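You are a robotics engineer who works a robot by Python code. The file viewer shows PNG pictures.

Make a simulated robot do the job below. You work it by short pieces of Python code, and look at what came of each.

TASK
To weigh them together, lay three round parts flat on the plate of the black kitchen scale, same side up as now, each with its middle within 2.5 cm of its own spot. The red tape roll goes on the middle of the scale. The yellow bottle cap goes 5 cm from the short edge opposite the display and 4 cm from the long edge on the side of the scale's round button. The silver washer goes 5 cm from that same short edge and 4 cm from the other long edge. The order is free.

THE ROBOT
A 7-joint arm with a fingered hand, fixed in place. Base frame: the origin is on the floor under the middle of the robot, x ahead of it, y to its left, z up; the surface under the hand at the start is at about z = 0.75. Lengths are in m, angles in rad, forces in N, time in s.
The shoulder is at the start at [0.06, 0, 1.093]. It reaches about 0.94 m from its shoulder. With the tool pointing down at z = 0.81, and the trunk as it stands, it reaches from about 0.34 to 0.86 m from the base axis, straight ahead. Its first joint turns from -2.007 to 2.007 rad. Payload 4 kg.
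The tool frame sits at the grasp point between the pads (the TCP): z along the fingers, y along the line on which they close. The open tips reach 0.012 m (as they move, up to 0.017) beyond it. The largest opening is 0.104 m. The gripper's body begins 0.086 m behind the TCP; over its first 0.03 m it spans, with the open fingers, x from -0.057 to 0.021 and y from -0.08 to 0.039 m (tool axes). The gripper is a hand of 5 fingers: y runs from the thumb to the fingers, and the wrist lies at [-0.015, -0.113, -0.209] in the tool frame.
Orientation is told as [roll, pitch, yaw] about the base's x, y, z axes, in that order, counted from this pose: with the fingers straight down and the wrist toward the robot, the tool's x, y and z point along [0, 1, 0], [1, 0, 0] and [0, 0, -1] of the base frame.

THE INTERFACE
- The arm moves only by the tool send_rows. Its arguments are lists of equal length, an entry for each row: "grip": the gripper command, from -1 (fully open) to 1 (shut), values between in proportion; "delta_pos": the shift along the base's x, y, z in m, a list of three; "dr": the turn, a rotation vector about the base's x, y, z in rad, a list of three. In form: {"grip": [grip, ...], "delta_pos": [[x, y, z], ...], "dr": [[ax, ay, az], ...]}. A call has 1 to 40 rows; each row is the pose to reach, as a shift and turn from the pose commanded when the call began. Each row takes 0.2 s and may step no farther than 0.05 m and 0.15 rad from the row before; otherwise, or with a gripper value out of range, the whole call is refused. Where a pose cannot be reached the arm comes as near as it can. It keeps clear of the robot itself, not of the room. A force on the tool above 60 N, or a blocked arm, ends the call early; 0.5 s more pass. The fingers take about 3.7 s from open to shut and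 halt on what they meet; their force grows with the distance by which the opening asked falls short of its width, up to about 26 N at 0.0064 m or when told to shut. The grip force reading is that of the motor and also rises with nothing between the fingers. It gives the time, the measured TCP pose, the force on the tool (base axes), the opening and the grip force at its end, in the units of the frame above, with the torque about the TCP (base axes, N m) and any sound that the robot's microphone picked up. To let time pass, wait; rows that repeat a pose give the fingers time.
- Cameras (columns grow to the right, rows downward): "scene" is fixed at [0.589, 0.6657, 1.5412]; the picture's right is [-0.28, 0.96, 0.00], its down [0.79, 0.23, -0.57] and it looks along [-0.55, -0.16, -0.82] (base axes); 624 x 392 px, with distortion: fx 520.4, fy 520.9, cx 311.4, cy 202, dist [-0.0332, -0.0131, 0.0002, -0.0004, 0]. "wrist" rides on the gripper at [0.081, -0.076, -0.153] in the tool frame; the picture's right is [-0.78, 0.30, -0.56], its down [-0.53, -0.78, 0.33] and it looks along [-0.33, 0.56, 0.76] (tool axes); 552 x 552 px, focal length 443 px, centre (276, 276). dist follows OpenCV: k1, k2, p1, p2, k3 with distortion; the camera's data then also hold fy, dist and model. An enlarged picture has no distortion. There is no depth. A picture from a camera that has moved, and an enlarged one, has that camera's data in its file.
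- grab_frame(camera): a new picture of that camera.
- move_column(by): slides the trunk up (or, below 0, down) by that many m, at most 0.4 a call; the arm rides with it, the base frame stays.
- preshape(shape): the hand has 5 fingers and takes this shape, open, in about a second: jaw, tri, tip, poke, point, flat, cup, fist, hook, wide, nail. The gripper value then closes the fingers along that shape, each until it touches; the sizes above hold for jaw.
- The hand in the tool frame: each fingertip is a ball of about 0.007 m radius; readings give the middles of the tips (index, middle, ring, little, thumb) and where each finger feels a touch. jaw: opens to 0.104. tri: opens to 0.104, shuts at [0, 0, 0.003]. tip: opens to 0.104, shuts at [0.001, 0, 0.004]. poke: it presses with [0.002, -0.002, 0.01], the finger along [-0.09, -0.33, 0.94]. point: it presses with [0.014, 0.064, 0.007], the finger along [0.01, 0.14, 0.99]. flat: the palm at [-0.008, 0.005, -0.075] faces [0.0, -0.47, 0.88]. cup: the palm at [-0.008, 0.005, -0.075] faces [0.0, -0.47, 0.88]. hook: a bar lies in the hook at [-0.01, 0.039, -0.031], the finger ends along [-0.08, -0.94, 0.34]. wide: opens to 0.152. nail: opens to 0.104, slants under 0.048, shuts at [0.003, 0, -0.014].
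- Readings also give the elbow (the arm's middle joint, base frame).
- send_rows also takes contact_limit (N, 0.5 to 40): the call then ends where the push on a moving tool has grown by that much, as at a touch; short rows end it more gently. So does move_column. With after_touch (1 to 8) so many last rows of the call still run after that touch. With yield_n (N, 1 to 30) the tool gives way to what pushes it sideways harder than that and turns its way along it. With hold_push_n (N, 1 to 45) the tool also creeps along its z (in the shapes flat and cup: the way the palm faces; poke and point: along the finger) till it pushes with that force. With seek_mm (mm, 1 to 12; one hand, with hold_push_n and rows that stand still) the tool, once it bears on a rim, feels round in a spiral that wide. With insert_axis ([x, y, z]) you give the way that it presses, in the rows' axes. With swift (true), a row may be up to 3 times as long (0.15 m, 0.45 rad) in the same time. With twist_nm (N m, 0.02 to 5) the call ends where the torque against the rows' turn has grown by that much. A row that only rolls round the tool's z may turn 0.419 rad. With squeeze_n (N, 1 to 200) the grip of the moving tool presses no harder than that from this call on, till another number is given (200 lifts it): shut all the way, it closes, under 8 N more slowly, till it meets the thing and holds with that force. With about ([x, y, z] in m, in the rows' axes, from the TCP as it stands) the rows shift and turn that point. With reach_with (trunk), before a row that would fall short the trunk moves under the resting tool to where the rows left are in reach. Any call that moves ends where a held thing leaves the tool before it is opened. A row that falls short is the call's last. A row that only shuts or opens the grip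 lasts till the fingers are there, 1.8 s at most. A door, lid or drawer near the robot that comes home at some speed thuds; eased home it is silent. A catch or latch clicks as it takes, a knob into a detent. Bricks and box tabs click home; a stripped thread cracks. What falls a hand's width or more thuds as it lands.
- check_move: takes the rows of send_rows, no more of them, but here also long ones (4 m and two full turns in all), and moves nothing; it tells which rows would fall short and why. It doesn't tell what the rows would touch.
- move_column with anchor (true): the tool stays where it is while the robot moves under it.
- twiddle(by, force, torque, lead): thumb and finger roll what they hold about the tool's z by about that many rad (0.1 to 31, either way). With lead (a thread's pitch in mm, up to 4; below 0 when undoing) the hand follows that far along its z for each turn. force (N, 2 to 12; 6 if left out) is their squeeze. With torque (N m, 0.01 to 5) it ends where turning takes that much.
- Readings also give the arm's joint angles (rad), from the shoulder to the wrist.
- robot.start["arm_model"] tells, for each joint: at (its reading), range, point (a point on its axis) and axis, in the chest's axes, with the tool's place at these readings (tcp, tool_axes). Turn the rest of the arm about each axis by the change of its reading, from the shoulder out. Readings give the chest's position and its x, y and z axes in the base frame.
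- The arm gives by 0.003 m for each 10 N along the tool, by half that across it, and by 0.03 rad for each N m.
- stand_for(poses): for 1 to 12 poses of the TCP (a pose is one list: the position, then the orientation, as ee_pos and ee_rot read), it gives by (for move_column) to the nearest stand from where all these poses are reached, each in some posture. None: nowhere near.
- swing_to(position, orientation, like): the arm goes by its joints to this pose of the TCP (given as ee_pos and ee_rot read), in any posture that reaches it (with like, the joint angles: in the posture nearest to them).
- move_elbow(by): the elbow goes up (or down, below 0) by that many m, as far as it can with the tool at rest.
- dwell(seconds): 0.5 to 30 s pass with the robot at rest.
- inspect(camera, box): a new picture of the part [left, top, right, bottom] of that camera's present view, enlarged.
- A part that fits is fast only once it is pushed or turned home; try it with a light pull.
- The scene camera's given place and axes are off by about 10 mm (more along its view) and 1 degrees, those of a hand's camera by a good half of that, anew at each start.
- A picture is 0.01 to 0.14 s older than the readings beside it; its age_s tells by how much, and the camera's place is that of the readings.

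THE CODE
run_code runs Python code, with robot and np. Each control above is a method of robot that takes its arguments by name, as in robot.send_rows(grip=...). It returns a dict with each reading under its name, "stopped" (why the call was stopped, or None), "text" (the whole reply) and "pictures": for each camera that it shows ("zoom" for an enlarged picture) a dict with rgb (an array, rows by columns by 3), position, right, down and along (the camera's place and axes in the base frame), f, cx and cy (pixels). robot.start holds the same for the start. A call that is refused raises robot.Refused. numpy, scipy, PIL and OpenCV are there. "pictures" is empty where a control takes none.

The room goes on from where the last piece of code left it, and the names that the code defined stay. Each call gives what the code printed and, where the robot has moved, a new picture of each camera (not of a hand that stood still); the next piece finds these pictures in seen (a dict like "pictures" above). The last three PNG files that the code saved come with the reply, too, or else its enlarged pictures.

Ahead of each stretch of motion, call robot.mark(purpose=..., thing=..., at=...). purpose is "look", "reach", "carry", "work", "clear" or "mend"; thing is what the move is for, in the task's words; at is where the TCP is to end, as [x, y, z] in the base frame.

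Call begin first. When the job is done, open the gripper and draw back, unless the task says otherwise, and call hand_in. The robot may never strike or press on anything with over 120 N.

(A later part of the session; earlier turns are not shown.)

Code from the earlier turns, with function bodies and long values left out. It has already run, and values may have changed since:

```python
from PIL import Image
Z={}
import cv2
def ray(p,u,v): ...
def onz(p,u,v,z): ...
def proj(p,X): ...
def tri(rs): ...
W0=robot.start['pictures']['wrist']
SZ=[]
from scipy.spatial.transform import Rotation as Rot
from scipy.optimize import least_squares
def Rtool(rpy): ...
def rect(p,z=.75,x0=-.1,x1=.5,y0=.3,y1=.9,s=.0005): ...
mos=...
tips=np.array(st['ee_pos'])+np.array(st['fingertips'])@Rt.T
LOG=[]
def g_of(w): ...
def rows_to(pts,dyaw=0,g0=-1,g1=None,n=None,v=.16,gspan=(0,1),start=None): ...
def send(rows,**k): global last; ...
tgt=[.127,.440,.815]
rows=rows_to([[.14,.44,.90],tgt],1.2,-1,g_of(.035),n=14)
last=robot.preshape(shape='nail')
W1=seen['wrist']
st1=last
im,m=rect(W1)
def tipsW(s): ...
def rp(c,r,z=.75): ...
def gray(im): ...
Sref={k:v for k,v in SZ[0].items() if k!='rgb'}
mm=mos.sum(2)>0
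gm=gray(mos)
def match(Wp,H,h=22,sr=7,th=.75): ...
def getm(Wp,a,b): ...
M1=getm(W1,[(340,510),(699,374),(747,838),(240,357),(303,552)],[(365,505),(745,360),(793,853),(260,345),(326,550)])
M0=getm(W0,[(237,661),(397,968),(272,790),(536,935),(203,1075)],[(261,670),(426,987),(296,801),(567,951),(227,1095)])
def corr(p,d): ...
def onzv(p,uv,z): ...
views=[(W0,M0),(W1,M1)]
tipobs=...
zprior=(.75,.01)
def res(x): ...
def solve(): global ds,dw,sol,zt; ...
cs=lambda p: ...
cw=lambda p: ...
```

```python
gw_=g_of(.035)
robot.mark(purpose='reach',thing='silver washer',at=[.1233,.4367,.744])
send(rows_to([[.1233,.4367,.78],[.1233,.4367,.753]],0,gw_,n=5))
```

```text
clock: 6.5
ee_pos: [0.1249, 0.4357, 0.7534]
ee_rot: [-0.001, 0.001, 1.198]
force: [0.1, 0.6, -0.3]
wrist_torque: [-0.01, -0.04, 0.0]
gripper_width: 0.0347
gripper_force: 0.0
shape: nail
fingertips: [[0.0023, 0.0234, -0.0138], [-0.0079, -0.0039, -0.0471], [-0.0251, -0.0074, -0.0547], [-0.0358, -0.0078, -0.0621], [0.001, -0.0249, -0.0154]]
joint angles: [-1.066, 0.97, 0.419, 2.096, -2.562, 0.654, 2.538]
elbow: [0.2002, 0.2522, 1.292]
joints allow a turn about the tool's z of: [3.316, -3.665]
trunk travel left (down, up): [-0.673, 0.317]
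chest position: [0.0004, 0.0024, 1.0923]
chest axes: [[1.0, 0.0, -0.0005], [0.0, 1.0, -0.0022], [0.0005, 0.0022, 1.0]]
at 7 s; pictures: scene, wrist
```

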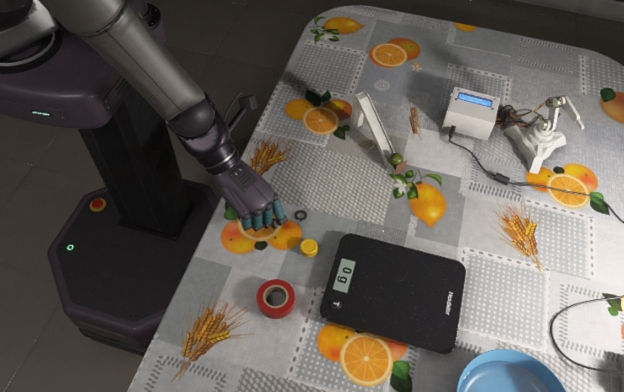

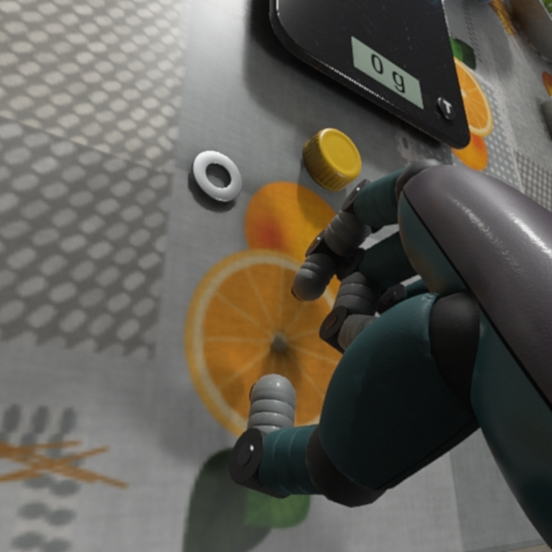

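```python
W2=seen['wrist'];st2=last
for n,c,b in [('w2washer','wrist',[167,127,267,227]),('s2washer','scene',[275,195,325,240])]:
    r=robot.inspect(camera=c,box=b);p=r['pictures']['zoom']; Z[n]=p
    Image.fromarray(p['rgb']).save(n+'.png')
print(r['text'])
Z['w2cap']=robot.inspect(camera='wrist',box=[282,110,382,210])['pictures']['zoom']
def autom(Wp):
    a=np.array([(340,510),(699,374),(747,838),(240,357),(303,552),(400,700)],float)
    X=onzv(cs(Sref),proj(Sref,np.array([rp(*q) for q in a])),zt)
    Y=onzv(Wp,proj(cw(Wp),X),.75)
    b=np.stack([(Y[:,1]-.3)/.0005,(Y[:,0]+.1)/.0005],1)
    return getm(Wp,a,b)
views.append((W2,autom(W2)));solve()
im,m=rect(cw(W2),z=zt,x0=0,x1=.3,y0=.35,y1=.65);Image.fromarray(im).save('w2.png')
```

```text
8.63 times; it has an f, cx and cy of its own
80 71
ds [-0.0101  0.0083 -0.0151  0.0101  0.0184 -0.0065] dw [ 0.0004  0.0041  0.0054 -0.0108  0.0025 -0.0031] z 0.7501939481444656 sd [0.0025 0.0022 0.0036 0.0018 0.0029 0.0037 0.0004 0.0007 0.0012 0.0029
 0.002  0.0035 0.0012] cost 18.343337729421478 685
[[ 0.0003  0.0001  0.0002 -0.0005  0.0008 -0.0003]
 [-0.0006 -0.0003 -0.0001  0.0015 -0.0004 -0.001 ]
 [ 0.0005 -0.      0.0001 -0.0009 -0.0012  0.0006]]
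[-12.9394   1.663   -1.8716  -0.7156   6.9184  -1.6249   0.8956   1.497
   6.8485   0.83  ]
at 7 s; pictures: w2washer.png, s2washer.png, w2.png
```

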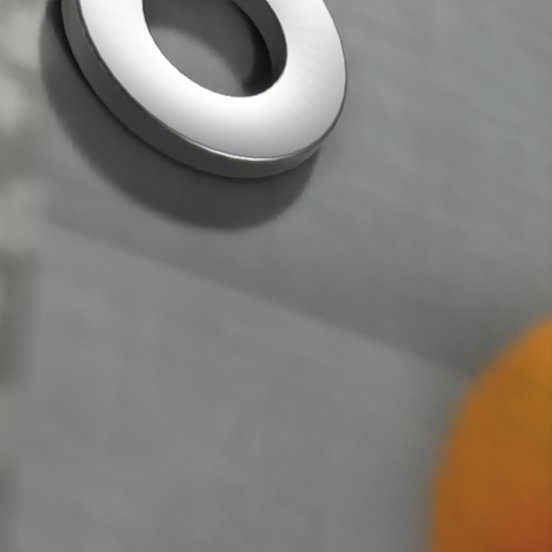

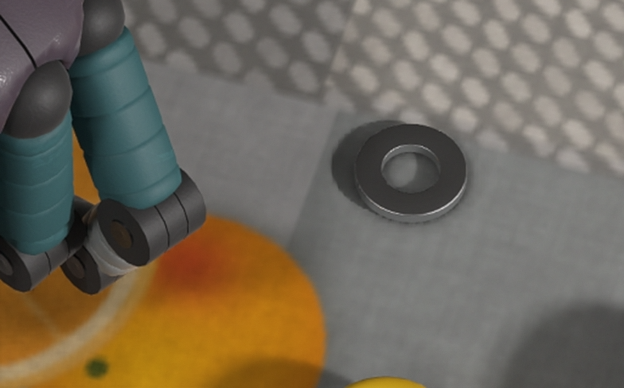

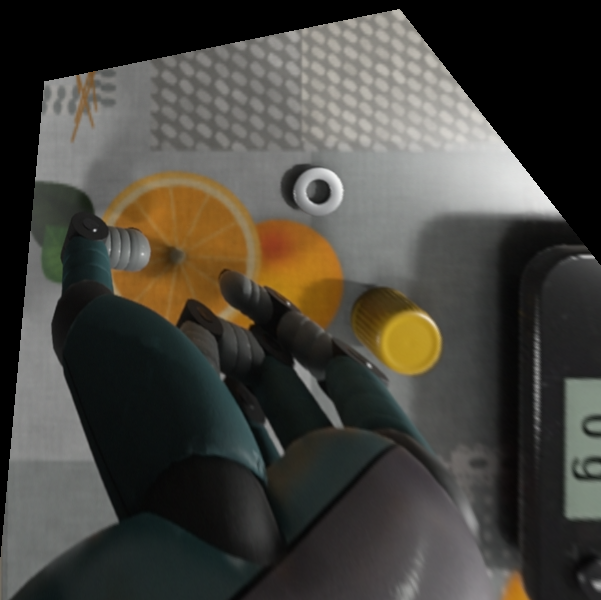

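```python
import time
for i in range(2):
    for n,c,b in [('w3washer%d'%i,'wrist',[150,80,250,180]),('s3washer%d'%i,'scene',[285,195,335,240])]:
        r=robot.inspect(camera=c,box=b);p=r['pictures']['zoom']; Z[n]=p
    time.sleep(.5)
Image.fromarray(np.hstack([Z['w3washer0']['rgb'],Z['w3washer1']['rgb']])).save('a.png')
Image.fromarray(Z['s3washer1']['rgb']).save('b.png')
Image.fromarray(robot.grab_frame(camera='scene')['pictures']['scene']['rgb']).save('c.png')
```

```text
at 7 s; pictures: a.png, b.png, c.png
```

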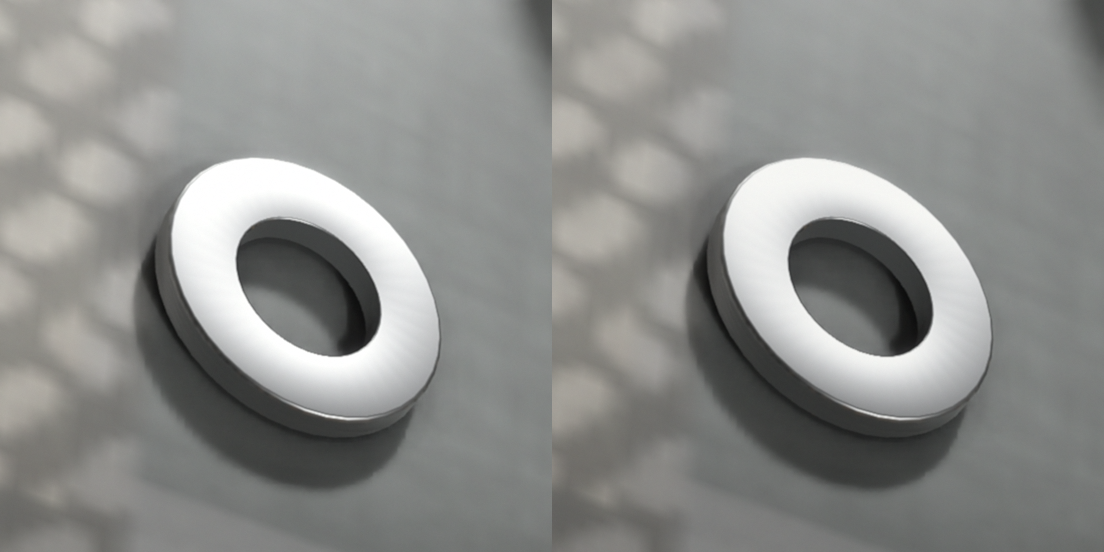

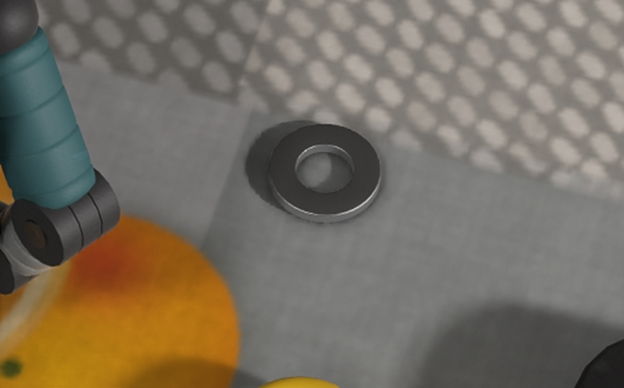

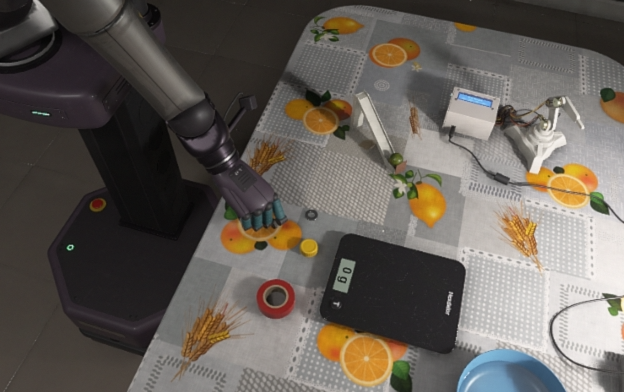

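```python
print('washer',tri([ray(cs(Z['s3washer1']),325,169.5),ray(cw(Z['w3washer0']),309,286)]))
print(onzv(cw(Z['w3washer0']),[(309,286)],zt+.0025),onzv(cs(Z['s3washer1']),[(325,169.5)],zt+.0025))
print('cap',tri([ray(cs(Z['cap']),298,172),ray(cw(W2),339,152.5),ray(cw(W1),269.5,210)]))
for a,b,c in [((188,116),(287,104),(351,37)),((221,125),(288,133),(354,70)),((166,190),(353,161),(423,110))]:
    pass
print('disp',tri([ray(cs(Z['scale']),221,125),ray(cw(W1),287,104),ray(cw(W2),351,37)]))
print('disp',tri([ray(cs(Z['scale']),188,116),ray(cw(W1),288,133),ray(cw(W2),354,70)]))
print('disp',tri([ray(cs(Z['scale']),166,190),ray(cw(W1),353,161),ray(cw(W2),423,110)]))
im,m=rect(cs(Z['scale']),z=.771,x0=.05,x1=.35,y0=.55,y1=.85);Image.fromarray(im).save('sc.png')
```

```text
washer (array([0.0874, 0.5258, 0.753 ]), [np.float64(0.0008777029663424583), np.float64(0.0008777029663424662)])
[[0.087  0.5269 0.7527]] [[0.088  0.5253 0.7527]]
cap (array([0.1584, 0.5404, 0.7626]), [np.float64(0.00016112212983631044), np.float64(0.0007745333900546444), np.float64(0.0009209744705375418)])
disp (array([0.1695, 0.6266, 0.7684]), [np.float64(5.4659922245590876e-05), np.float64(0.0007040772364076444), np.float64(0.0006596486318115796)])
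disp (array([0.1699, 0.6018, 0.7679]), [np.float64(0.0010446487199505302), np.float64(0.0009692154866822248), np.float64(0.0006058103865405684)])
disp (array([0.2296, 0.6024, 0.7688]), [np.float64(5.3243940611286496e-05), np.float64(0.0003179959230476544), np.float64(0.00031095136234188616)])
at 7 s; pictures: sc.png
```

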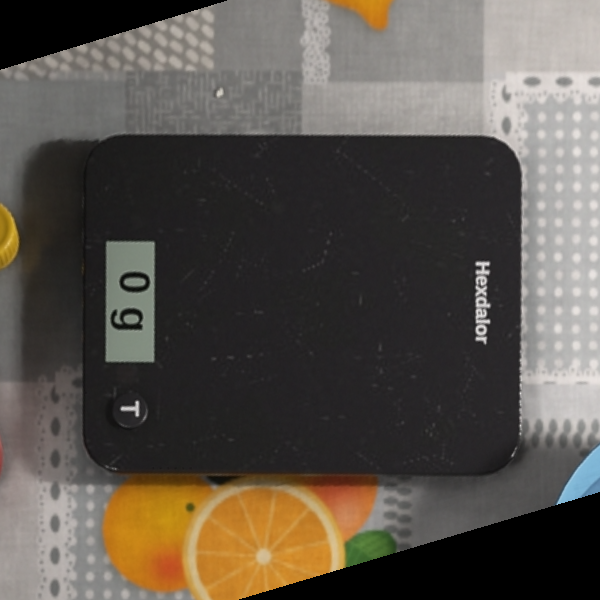

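```python
robot.mark(purpose='reach',thing='silver washer',at=[.0896,.526,.744])
send(rows_to([[.12,.447,.772],[.0890,.5262,.778],[.0890,.5262,.753]],0,gw_,n=7))
```

```text
clock: 8.5
ee_pos: [0.0875, 0.5255, 0.7547]
ee_rot: [-0.001, 0.001, 1.198]
force: [0.2, 0.6, 0.5]
wrist_torque: [0.03, -0.01, -0.04]
gripper_width: 0.0347
gripper_force: 0.0
shape: nail
fingertips: [[0.0023, 0.0234, -0.0138], [-0.0079, -0.0039, -0.0471], [-0.0251, -0.0074, -0.0547], [-0.0358, -0.0078, -0.0621], [0.001, -0.0249, -0.0154]]
joint angles: [-1.288, 1.007, 0.346, 1.812, -2.227, 0.513, 2.334]
elbow: [0.1426, 0.285, 1.2821]
joints allow a turn about the tool's z of: [2.793, -3.84]
trunk travel left (down, up): [-0.673, 0.317]
chest position: [0.0002, 0.0028, 1.0924]
chest axes: [[1.0, 0.0, -0.0003], [0.0, 1.0, -0.0025], [0.0003, 0.0025, 1.0]]
at 8 s; pictures: scene, wrist
```

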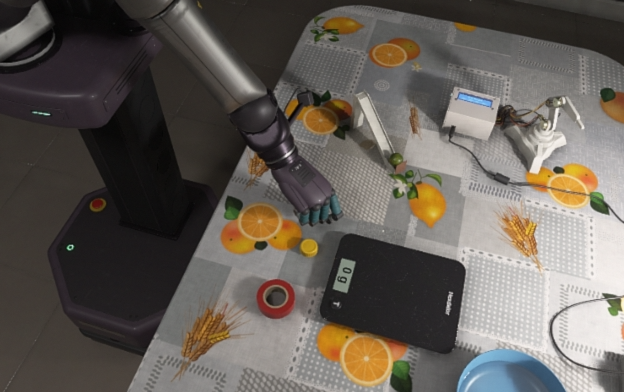

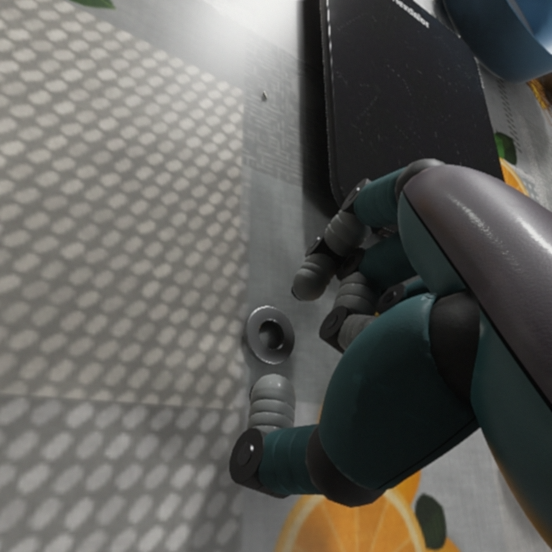

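```python
W3=seen['wrist'];st3=last
p=robot.inspect(camera='wrist',box=[205,255,365,415])['pictures']['zoom'];Z['w4']=p
im=p['rgb'].copy();T=tipsW(last)
for X in [T[0],T[4]]:
    for z,c in [(X[2],(255,0,0)),(zt+.0025,(0,255,0))]:
        u=proj(cw(p),[X[0],X[1],z]);cv2.circle(im,tuple(int(a) for a in u),3,c,-1)
u=proj(cw(p),np.r_[(T[0]+T[4])[:2]/2,zt+.0025]);cv2.circle(im,tuple(int(a) for a in u),3,(0,255,255),-1)
Image.fromarray(im).save('a.png')
X=onzv(cw(W3),[(271,335)],zt+.0025)[0];print(X,Rtool(last['ee_rot']).T@(X-last['ee_pos']))
```

```text
[0.0858 0.5308 0.7527] [0.0035 0.0043 0.002 ]
at 8 s; pictures: a.png
```

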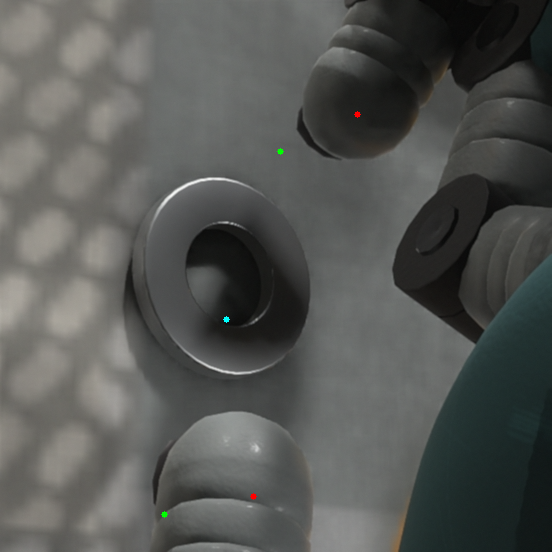

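```python
W3=robot.grab_frame(camera='wrist')['pictures']['wrist']
im,m=rect(cw(W3),z=zt,x0=-.05,x1=.25,y0=.42,y1=.72)
im2=np.zeros_like(im)
for q in SZ+[Z['s3washer1']]:
    a,m=rect(cs(q),z=zt,x0=-.05,x1=.25,y0=.42,y1=.72);im2[m]=a[m]
Image.fromarray(np.hstack([im,im2])).save('a.png')
E=[(145,262),(160,203),(210,179),(275,207),(310,290),(292,352),(238,374),(175,338)]
def circ(X):
    A=np.c_[2*X[:,:2],np.ones(len(X))];s=np.linalg.lstsq(A,(X[:,:2]**2).sum(1),rcond=None)[0]
    return s[:2],np.sqrt(s[2]+s[0]**2+s[1]**2)
for z in [.750,.7527,.755]:
    print(z,circ(onzv(cw(p),E,z)),onzv(cw(p),[(230,274)],z))
```

```text
0.75 (array([0.088 , 0.5319]), np.float64(0.012117283555902168)) [[0.0879 0.5319 0.75  ]]
0.7527 (array([0.0862, 0.531 ]), np.float64(0.01190119385550581)) [[0.0862 0.531  0.7527]]
0.755 (array([0.0847, 0.5303]), np.float64(0.011717117444098162)) [[0.0846 0.5303 0.755 ]]
at 8 s; pictures: a.png
```

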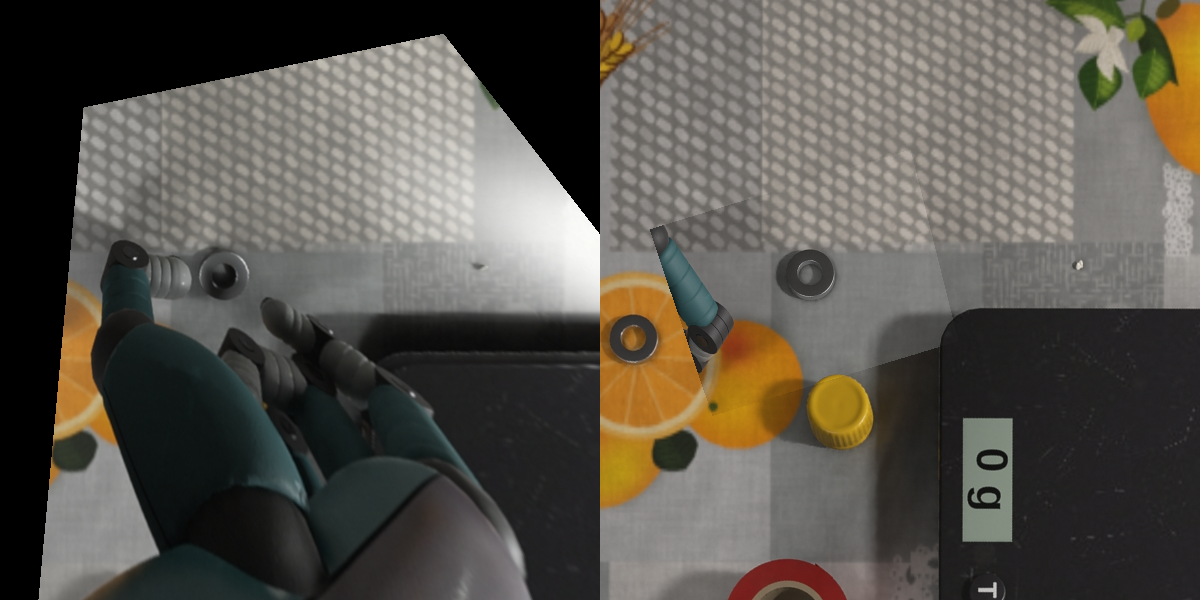

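```python
robot.mark(purpose='reach',thing='silver washer',at=[.0883,.531,.744])
send(dict(grip=[gw_]*2,delta_pos=[[.0006,.004,-.003],[.0008,.0055,-.007]],dr=[[0,0,0]]*2))
def still(g,n): return dict(grip=[g]*n,delta_pos=[[0,0,0]]*n,dr=[[0,0,0]]*n)
send(still(gw_,4),hold_push_n=3)
```

```text
clock: 9.2
ee_pos: [0.0882, 0.5306, 0.7478]
ee_rot: [-0.001, 0.001, 1.198]
force: [-0.7, 0.7, 1.2]
wrist_torque: [0.02, -0.01, -0.01]
gripper_width: 0.0347
gripper_force: 0.1
shape: nail
fingertips: [[0.0023, 0.0234, -0.0138], [-0.0079, -0.0039, -0.0471], [-0.0251, -0.0074, -0.0547], [-0.0358, -0.0078, -0.0621], [0.001, -0.0249, -0.0154]]
joint angles: [-1.29, 1.031, 0.346, 1.787, -2.231, 0.513, 2.33]
elbow: [0.142, 0.2876, 1.2728]
joints allow a turn about the tool's z of: [2.618, -3.84]
trunk travel left (down, up): [-0.673, 0.317]
chest position: [0.0002, 0.0028, 1.0924]
chest axes: [[1.0, 0.0, -0.0003], [0.0, 1.0, -0.0026], [0.0003, 0.0026, 1.0]]
clock: 10.5
ee_pos: [0.0882, 0.5318, 0.7433]
ee_rot: [-0.001, -0.001, 1.198]
force: [0.0, -0.4, 0.1]
mean force: [-0.03, 0.12, -0.01]
wrist_torque: [0.02, -0.02, 0.01]
gripper_width: 0.0347
gripper_force: 0.0
shape: nail
fingertips: [[0.0023, 0.0234, -0.0138], [-0.0079, -0.0039, -0.0471], [-0.0251, -0.0074, -0.0547], [-0.0358, -0.0078, -0.0621], [0.001, -0.0249, -0.0154]]
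touch: [[0.0047, 0.0205, -0.0053], -, -, -, -]
joint angles: [-1.288, 1.044, 0.347, 1.78, -2.238, 0.518, 2.335]
elbow: [0.1424, 0.289, 1.2718]
joints allow a turn about the tool's z of: [2.618, -3.84]
trunk travel left (down, up): [-0.673, 0.317]
chest position: [0.0002, 0.0027, 1.0924]
chest axes: [[1.0, 0.0, -0.0002], [0.0, 1.0, -0.0025], [0.0002, 0.0025, 1.0]]
at 11 s; pictures: scene, wrist
```

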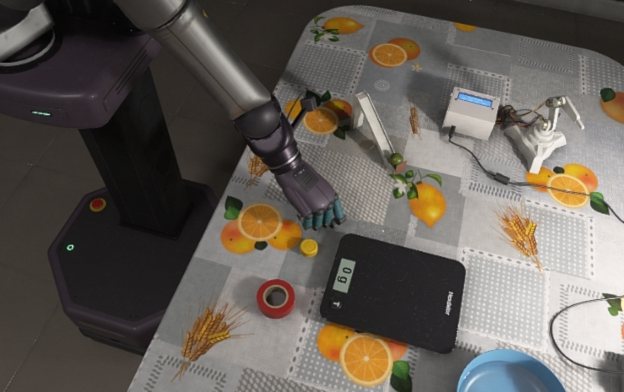

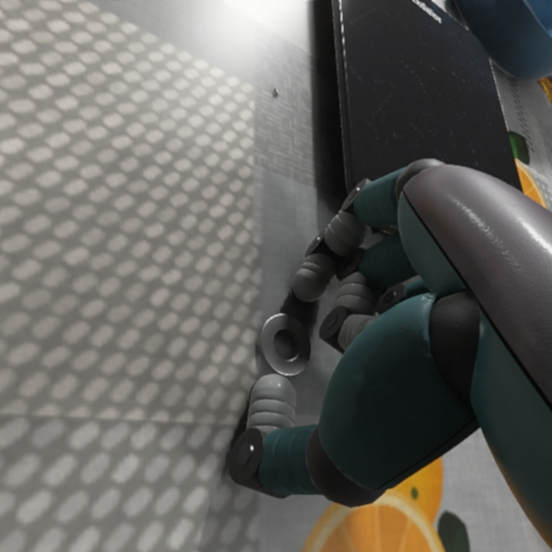

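```python
X=onzv(cw(seen['wrist']),[(286.5,344.5)],.7515)[0];print(X,Rtool(last['ee_rot']).T@(X-last['ee_pos']))
send(still(gw_,3),hold_push_n=3)
send(still(1,4),hold_push_n=3,squeeze_n=5)
p=robot.inspect(camera='wrist',box=[205,255,365,415])['pictures']['zoom']
```

```text
[0.0874 0.5303 0.7515] [ 0.0002 -0.0017 -0.0082]
clock: 11.3
ee_pos: [0.0882, 0.5302, 0.7432]
ee_rot: [-0.001, -0.001, 1.198]
force: [-0.7, -0.8, 4.2]
mean force: [-0.2, 0.47, 2.32]
wrist_torque: [0.04, -0.01, 0.0]
gripper_width: 0.0349
gripper_force: 0.1
shape: nail
fingertips: [[0.0023, 0.0234, -0.0138], [-0.0079, -0.0039, -0.0471], [-0.0251, -0.0074, -0.0547], [-0.0358, -0.0078, -0.0621], [0.001, -0.0249, -0.0154]]
touch: [[0.006, 0.0206, -0.0066], -, -, -, [0.0022, -0.0261, -0.0068]]
joint angles: [-1.286, 1.047, 0.349, 1.78, -2.244, 0.522, 2.337]
elbow: [0.1447, 0.2905, 1.2705]
joints allow a turn about the tool's z of: [2.618, -3.84]
trunk travel left (down, up): [-0.673, 0.317]
chest position: [0.0001, 0.0025, 1.0924]
chest axes: [[1.0, 0.0, -0.0002], [0.0, 1.0, -0.0023], [0.0002, 0.0023, 1.0]]
clock: 13.1
ee_pos: [0.088, 0.5297, 0.7433]
ee_rot: [-0.001, -0.001, 1.198]
force: [1.1, -0.6, 2.5]
mean force: [0.04, -0.51, 2.99]
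wrist_torque: [0.03, 0.01, 0.05]
gripper_width: 0.0187
gripper_force: 5.3
shape: nail
fingertips: [[0.0024, 0.0155, -0.0141], [-0.0092, -0.0042, -0.0541], [-0.0239, -0.0076, -0.0609], [-0.036, -0.0076, -0.0674], [0.0013, -0.0166, -0.015]]
touch: [[0.0018, 0.0113, -0.0084], -, -, -, [0.0012, -0.0125, -0.0076]]
joint angles: [-1.286, 1.045, 0.349, 1.78, -2.241, 0.52, 2.335]
elbow: [0.1447, 0.2905, 1.2705]
joints allow a turn about the tool's z of: [2.618, -3.84]
trunk travel left (down, up): [-0.673, 0.317]
chest position: [0.0002, 0.0025, 1.0924]
chest axes: [[1.0, 0.0, -0.0003], [0.0, 1.0, -0.0023], [0.0003, 0.0023, 1.0]]
at 13 s; pictures: scene, wrist, 155_zoom.png
```

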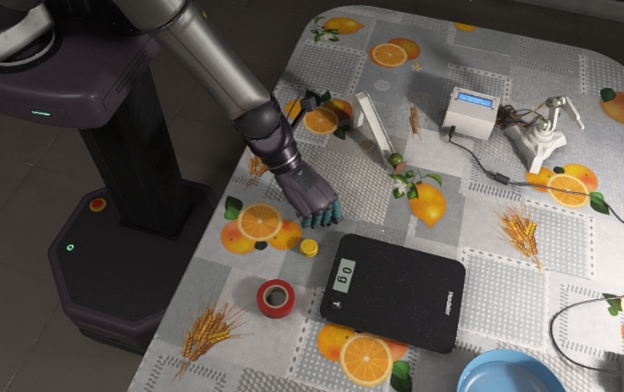

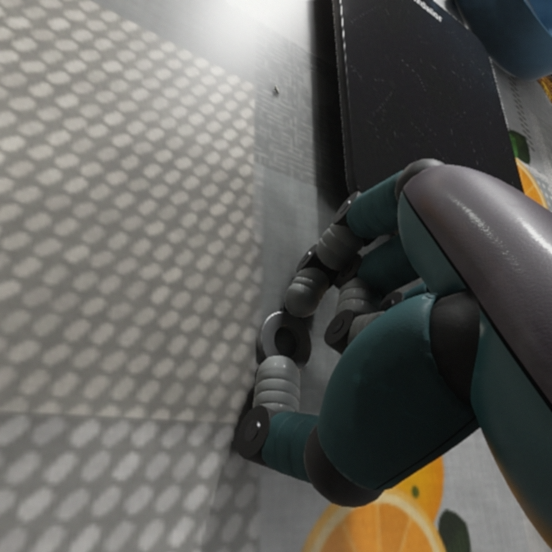

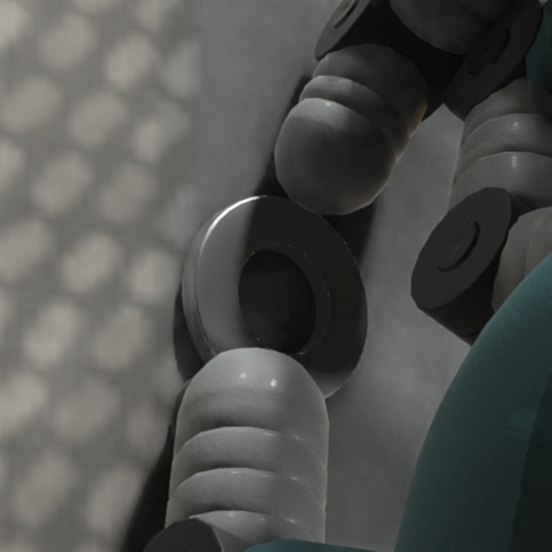

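```python
robot.mark(purpose='carry',thing='silver washer',at=[.157,.761,.762])
send(dict(grip=[1]*5,delta_pos=[[0,0,.008*i] for i in range(1,6)],dr=[[0,0,0]]*5))
p=robot.inspect(camera='wrist',box=[205,255,365,415])['pictures']['zoom']
```

```text
clock: 14.7
ee_pos: [0.0876, 0.5318, 0.7805]
ee_rot: [-0.001, 0.001, 1.198]
force: [-0.6, -0.1, -0.2]
wrist_torque: [0.03, 0.0, 0.04]
gripper_width: 0.0179
gripper_force: 4.8
shape: nail
fingertips: [[0.0024, 0.0155, -0.0141], [-0.0087, -0.003, -0.0573], [-0.0243, -0.0064, -0.0634], [-0.037, -0.0058, -0.0699], [0.0013, -0.0166, -0.015]]
touch: [[0.0006, 0.0108, -0.0076], -, -, -, [0.0003, -0.013, -0.0075]]
joint angles: [-1.297, 0.935, 0.34, 1.819, -2.117, 0.473, 2.243]
elbow: [0.1347, 0.2735, 1.3004]
joints allow a turn about the tool's z of: [2.793, -3.84]
trunk travel left (down, up): [-0.673, 0.317]
chest position: [0.0001, 0.0027, 1.0924]
chest axes: [[1.0, 0.0, -0.0002], [0.0, 1.0, -0.0025], [0.0002, 0.0025, 1.0]]
at 15 s; pictures: scene, wrist, 158_zoom.png
```

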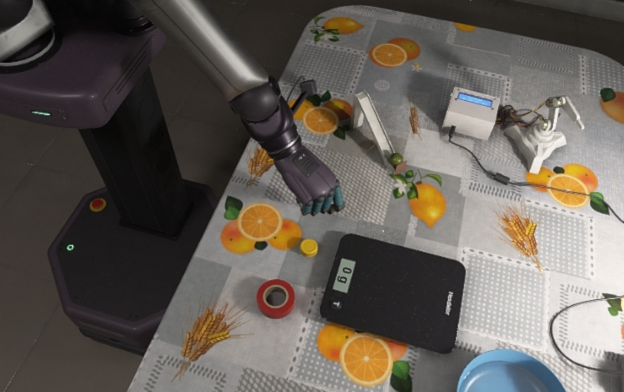

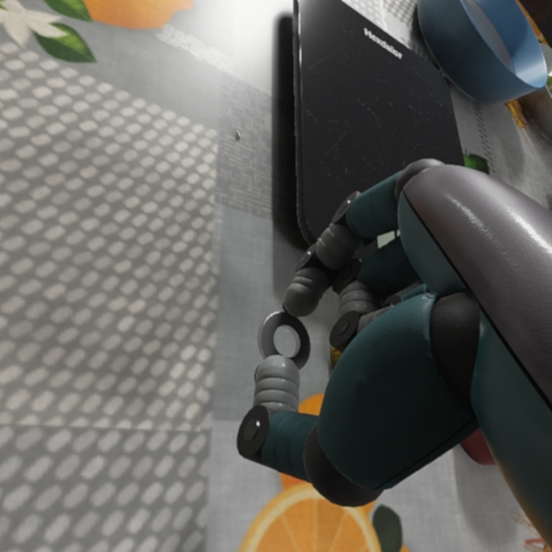

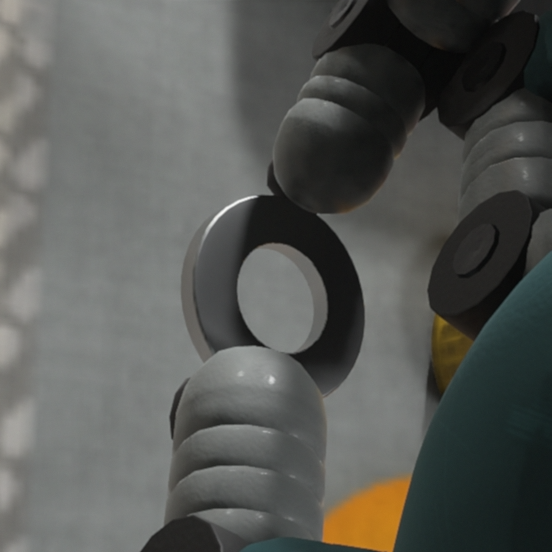

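```python
c=onzv(cs(Z['scale']),[(192,51),(493,127),(464,355),(128,261)],.7685);print(c)
rows=rows_to([[.095,.56,.815],[.157,.762,.82],[.157,.762,.772]],0,1,v=.18)
print(len(rows['grip']),robot.check_move(**rows)['text'])
send(rows)
```

```text
[[0.1157 0.5918 0.7685]
 [0.1151 0.812  0.7685]
 [0.2856 0.8125 0.7685]
 [0.2862 0.5915 0.7685]]
11 every row is in reach
fingertips at the last pose, as now bent (base frame): [[0.16, 0.778, 0.788], [0.165, 0.756, 0.831], [0.178, 0.747, 0.838], [0.19, 0.743, 0.844], [0.149, 0.746, 0.789]]
clock: 18.2
ee_pos: [0.1563, 0.7621, 0.7737]
ee_rot: [-0.001, 0.001, 1.198]
force: [0.5, 0.4, -0.3]
wrist_torque: [-0.01, 0.01, 0.0]
gripper_width: 0.019
gripper_force: 3.0
shape: nail
fingertips: [[0.0028, 0.0152, -0.0131], [-0.0097, -0.0034, -0.0529], [-0.0249, -0.0057, -0.0615], [-0.0368, -0.0075, -0.067], [0.0022, -0.0196, -0.0149]]
touch: [[0.0011, 0.0107, -0.0078], -, -, -, [-0.0005, -0.0125, -0.0069]]
joint angles: [-1.29, 1.449, 0.55, 0.67, -1.115, 0.59, 0.805]
elbow: [0.1589, 0.3325, 1.1335]
joints allow a turn about the tool's z of: [0.698, -0.873]
trunk travel left (down, up): [-0.673, 0.317]
chest position: [-0.0004, 0.0031, 1.0928]
chest axes: [[1.0, 0.0, -0.0004], [0.0, 1.0, -0.0031], [0.0004, 0.0031, 1.0]]
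at 18 s; pictures: scene, wrist
```

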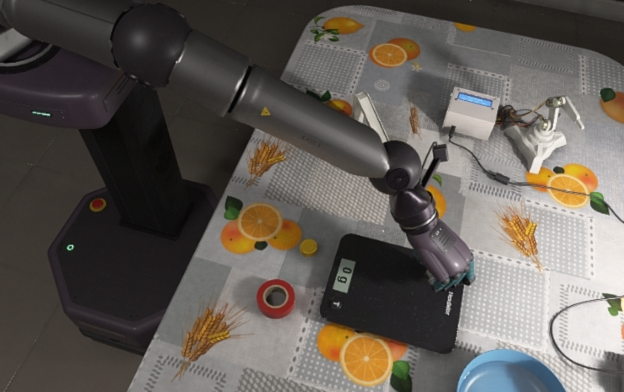

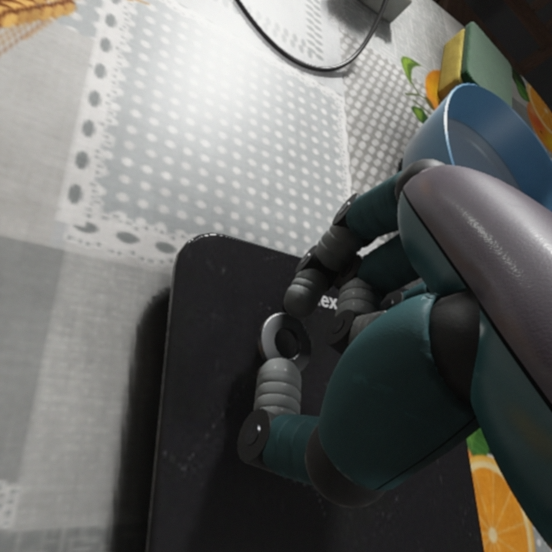

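```python
W4=seen['wrist']
print(onzv(cw(W4),[(175,280),(151,540),(240,241),(295,256),(470,460)],.7685))
send(dict(grip=[1]*7,delta_pos=[[0,0,-z] for z in [.004,.008,.010,.0115,.013,.0145,.016]],dr=[[0,0,0]]*7),contact_limit=2)
p=robot.inspect(camera='wrist',box=[205,255,365,415])['pictures']['zoom']
p=robot.inspect(camera='scene',box=[305,210,480,370])['pictures']['zoom']
```

```text
[[0.114  0.7834 0.7685]
 [0.1138 0.6971 0.7685]
 [0.1419 0.8081 0.7685]
 [0.1717 0.8087 0.7685]
 [0.2838 0.7194 0.7685]]
clock: 20.3
ee_pos: [0.1562, 0.7624, 0.7606]
ee_rot: [-0.001, 0.001, 1.198]
force: [0.0, -0.5, -0.2]
wrist_torque: [0.04, -0.02, 0.03]
gripper_width: 0.0193
gripper_force: 2.8
shape: nail
fingertips: [[0.0028, 0.0152, -0.0131], [-0.0097, -0.0034, -0.0529], [-0.0249, -0.0057, -0.0615], [-0.0368, -0.0075, -0.067], [0.0022, -0.0196, -0.0149]]
touch: [[0.0017, 0.011, -0.0082], -, -, -, [-0.001, -0.0124, -0.007]]
joint angles: [-1.297, 1.471, 0.538, 0.656, -1.117, 0.574, 0.812]
elbow: [0.1574, 0.3338, 1.1298]
joints allow a turn about the tool's z of: [0.524, -0.873]
trunk travel left (down, up): [-0.673, 0.317]
chest position: [-0.0004, 0.003, 1.0928]
chest axes: [[1.0, 0.0, -0.0004], [0.0, 1.0, -0.0031], [0.0004, 0.0031, 1.0]]
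stopped in row 7: the force on the tool changed by as much as was asked; the commanded pose now lies on the row's line, as far along as the tool got
at 20 s; pictures: scene, wrist, 164_zoom.png, 165_zoom.png
```

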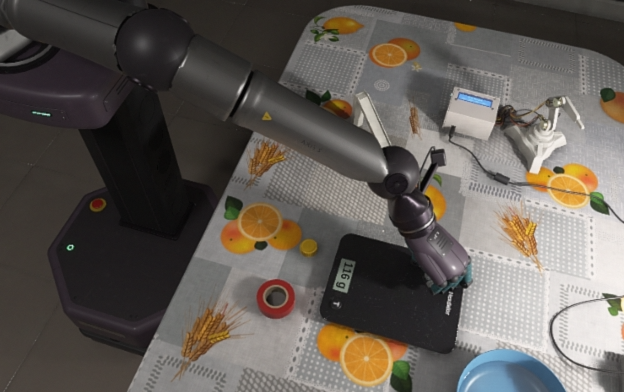

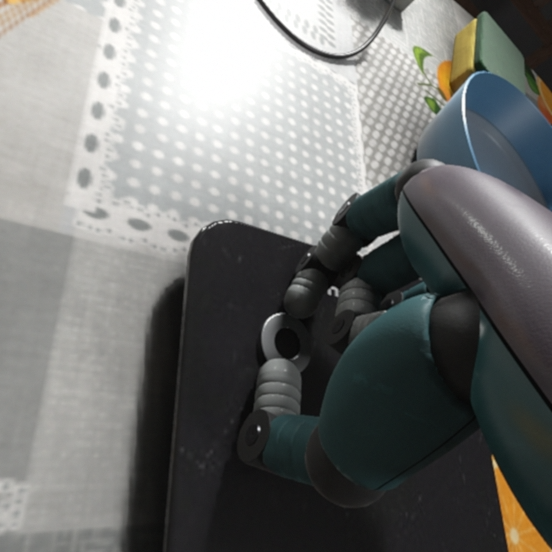

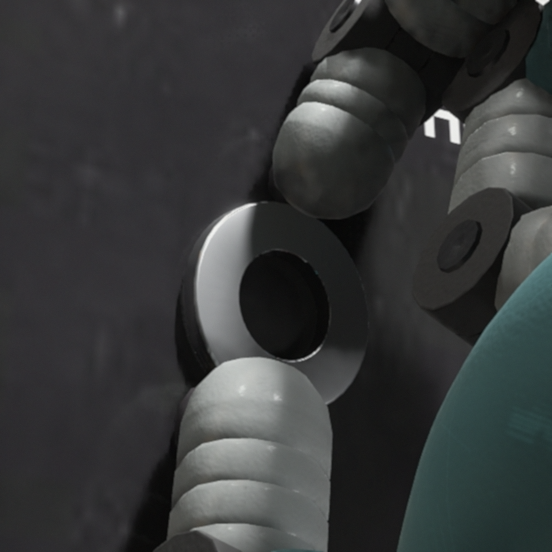

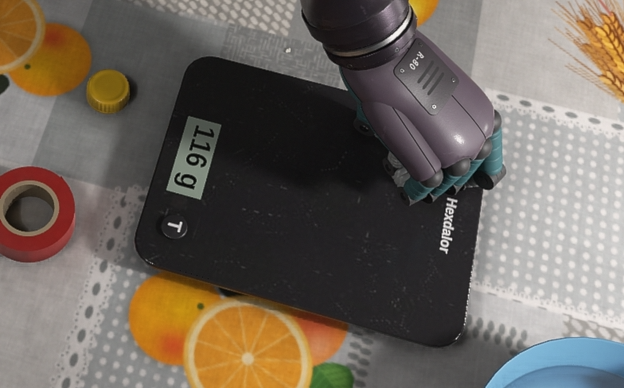

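```python
robot.mark(purpose='clear',thing='silver washer',at=[.157,.73,.825])
g=g_of(.033)
rows=rows_to([[.1562,.7624,.80],[.157,.73,.825]],0,g,n=5)
rows={k:still(g,1)[k]+rows[k] for k in rows}
send(rows)
robot.mark(purpose='reach',thing='yellow bottle cap',at=[.158,.540,.763])
last=robot.preshape(shape='tri');print(last['text'])
```

```text
clock: 22.6
ee_pos: [0.1572, 0.7296, 0.8245]
ee_rot: [-0.001, -0.001, 1.198]
force: [-0.8, 0.2, 0.0]
wrist_torque: [-0.07, 0.01, -0.01]
gripper_width: 0.0343
gripper_force: 0.0
shape: nail
fingertips: [[0.0021, 0.024, -0.0143], [-0.0093, -0.0042, -0.0481], [-0.0243, -0.0074, -0.0547], [-0.0359, -0.0075, -0.0621], [0.0014, -0.0258, -0.0152]]
joint angles: [-1.239, 1.236, 0.49, 0.955, -1.126, 0.548, 0.925]
elbow: [0.1689, 0.3106, 1.2067]
joints allow a turn about the tool's z of: [1.047, -1.222]
trunk travel left (down, up): [-0.673, 0.317]
chest position: [-0.0004, 0.0029, 1.0928]
chest axes: [[1.0, 0.0, -0.0005], [0.0, 1.0, -0.003], [0.0005, 0.003, 1.0]]
clock: 23.5
ee_pos: [0.1571, 0.7296, 0.8244]
ee_rot: [-0.001, 0.001, 1.198]
force: [0.2, -1.3, 0.1]
wrist_torque: [0.01, -0.05, 0.03]
gripper_width: 0.0973
gripper_force: 0.0
shape: tri
fingertips: [[0.0088, 0.0572, 0.0036], [-0.0091, 0.0548, 0.0041], [-0.0243, -0.0074, -0.0547], [-0.0359, -0.0075, -0.0621], [0.0017, -0.0587, 0.0019]]
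joint angles: [-1.239, 1.237, 0.492, 0.953, -1.124, 0.55, 0.923]
elbow: [0.1689, 0.3106, 1.2067]
trunk travel left (down, up): [-0.673, 0.317]
chest position: [-0.0004, 0.003, 1.0928]
chest axes: [[1.0, 0.0, -0.0005], [0.0, 1.0, -0.003], [0.0005, 0.003, 1.0]]
at 24 s; pictures: scene, wrist
```

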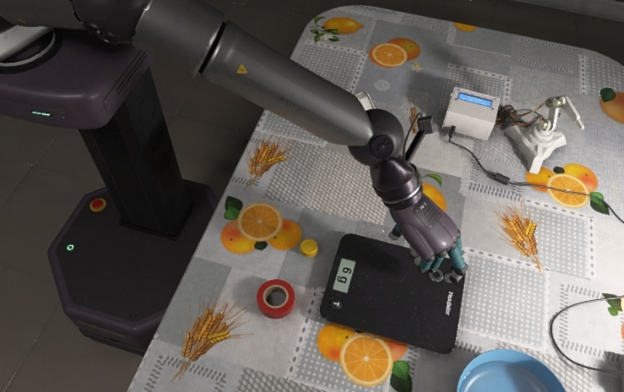

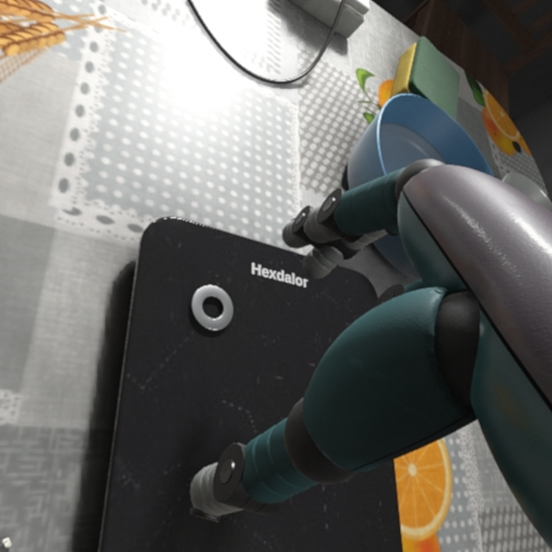

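```python
W5=seen['wrist']
print(onzv(cw(W5),[(213,307)],.7705),onzv(cw(W5),[(139,260),(104,520),(200,225),(280,246)],.768))
g=g_of(.047)
robot.mark(purpose='reach',thing='yellow bottle cap',at=[.158,.540,.763])
rows=rows_to([[.158,.56,.84],[.158,.540,.795]],-.2,-1,g,n=11,gspan=(0,.9))
print(robot.check_move(**rows)['text'])
send(rows)
p=robot.inspect(camera='wrist',box=[140,240,360,460])['pictures']['zoom']
```

```text
[[0.1559 0.7619 0.7705]] [[0.1153 0.7797 0.768 ]
 [0.1144 0.6656 0.768 ]
 [0.1464 0.8092 0.768 ]
 [0.2009 0.8112 0.768 ]]
every row is in reach
fingertips at the last pose, as now bent (base frame): [[0.184, 0.593, 0.792], [0.197, 0.582, 0.791], [0.176, 0.52, 0.85], [0.185, 0.513, 0.857], [0.126, 0.491, 0.793]]
clock: 26.3
ee_pos: [0.1602, 0.5384, 0.7969]
ee_rot: [0.0, -0.003, 1.001]
force: [0.3, -0.2, 1.2]
wrist_torque: [0.05, 0.03, -0.02]
gripper_width: 0.046
gripper_force: 0.0
shape: tri
fingertips: [[0.0083, 0.03, 0.0033], [-0.0083, 0.0292, 0.0038], [-0.0243, -0.0074, -0.0547], [-0.0359, -0.0075, -0.0621], [0.0004, -0.0311, 0.0028]]
joint angles: [-1.377, 0.883, 0.096, 1.768, -1.929, 0.344, 2.26]
elbow: [0.1134, 0.2657, 1.3154]
joints allow a turn about the tool's z of: [2.618, -4.189]
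trunk travel left (down, up): [-0.673, 0.317]
chest position: [-0.0004, 0.003, 1.0927]
chest axes: [[1.0, 0.0, -0.0003], [0.0, 1.0, -0.0025], [0.0003, 0.0025, 1.0]]
at 26 s; pictures: scene, wrist, 172_zoom.png
```

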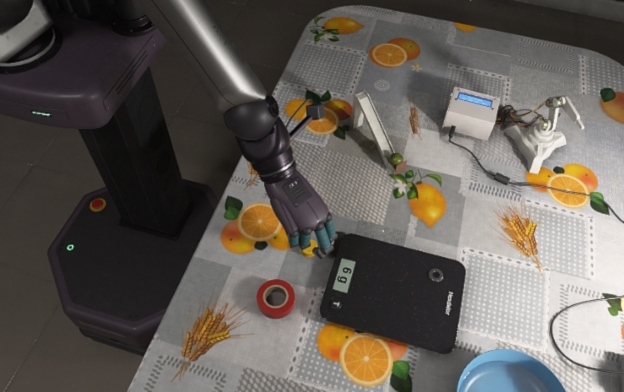

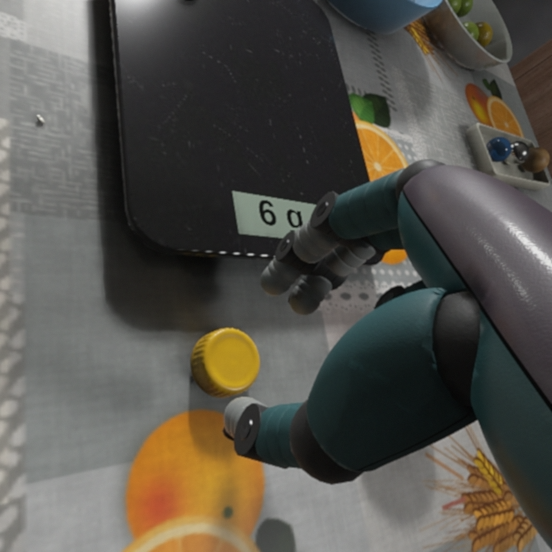

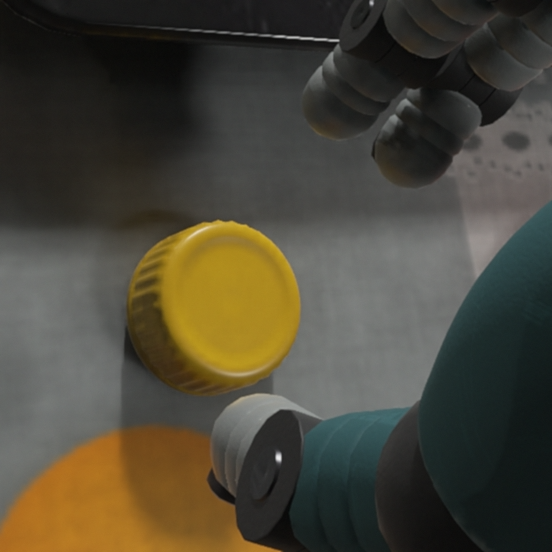

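```python
X=onzv(cw(p),[(231,299)],.763)[0];print(X,tri([ray(cs(Z['cap']),298,172),ray(cw(p),231,299)]))
tg=np.array([X[0],X[1]+.0003,.7622])
assert np.linalg.norm(tg[:2]-[.158,.540])<.004
send(rows_to([tg+[0,0,.02],tg],0,g,n=5))
```

```text
[0.1586 0.5408 0.763 ] (array([0.1586, 0.5407, 0.7632]), [np.float64(0.0001135856136843653), np.float64(0.00011358561368432318)])
clock: 27.8
ee_pos: [0.1575, 0.5421, 0.7622]
ee_rot: [0.0, -0.003, 1.001]
force: [0.4, -0.5, 2.8]
wrist_torque: [-0.07, 0.05, 0.0]
gripper_width: 0.0465
gripper_force: 0.1
shape: tri
fingertips: [[0.0083, 0.03, 0.0033], [-0.0076, 0.0305, 0.0039], [-0.0243, -0.0074, -0.0547], [-0.0365, -0.0077, -0.0624], [0.0004, -0.0311, 0.0028]]
touch: [-, -, -, -, [0.0044, -0.0358, 0.0118]]
joint angles: [-1.346, 0.981, 0.147, 1.73, -2.051, 0.398, 2.358]
elbow: [0.1235, 0.2836, 1.2852]
joints allow a turn about the tool's z of: [2.443, -4.363]
trunk travel left (down, up): [-0.673, 0.317]
chest position: [-0.0004, 0.0028, 1.0928]
chest axes: [[1.0, 0.0, -0.0003], [0.0, 1.0, -0.0023], [0.0003, 0.0023, 1.0]]
at 28 s; pictures: scene, wrist
```

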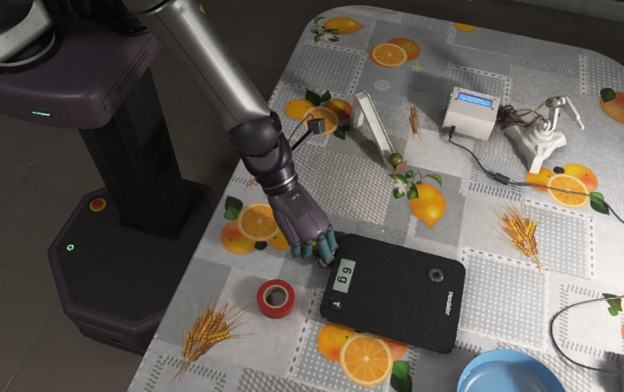

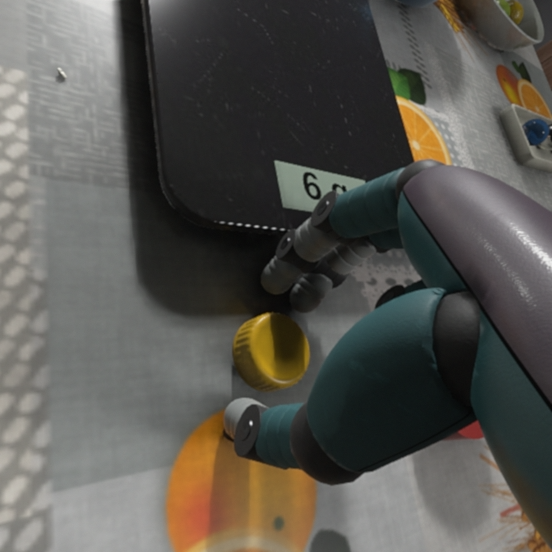

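```python
send(dict(grip=[g_of(.042),1],delta_pos=[[.0008,-.0008,.0012]]*2,dr=[[0,0,0]]*2),squeeze_n=6)
p=robot.inspect(camera='wrist',box=[180,240,380,440])['pictures']['zoom']
```

```text
clock: 28.8
ee_pos: [0.1577, 0.5406, 0.7618]
ee_rot: [-0.002, 0.0, 1.001]
force: [-0.1, -0.4, 0.6]
wrist_torque: [0.01, -0.02, 0.04]
gripper_width: 0.0317
gripper_force: 5.7
shape: tri
fingertips: [[0.0078, 0.0214, 0.0042], [-0.0084, 0.0229, 0.0034], [-0.025, -0.0084, -0.0619], [-0.0354, -0.0083, -0.0675], [0.0015, -0.0195, 0.0017]]
touch: [[0.0067, 0.016, 0.0021], [-0.0075, 0.0175, 0.0032], -, -, [0.0005, -0.0129, 0.0024]]
joint angles: [-1.342, 0.979, 0.145, 1.731, -2.051, 0.394, 2.356]
elbow: [0.1269, 0.2827, 1.2875]
joints allow a turn about the tool's z of: [2.443, -4.189]
trunk travel left (down, up): [-0.672, 0.318]
chest position: [-0.0004, 0.003, 1.0927]
chest axes: [[1.0, 0.0, -0.0003], [0.0, 1.0, -0.0025], [0.0003, 0.0025, 1.0]]
stopped in row 2: the held thing left the tool; the commanded pose is now the measured one
at 29 s; pictures: scene, wrist, 177_zoom.png
```

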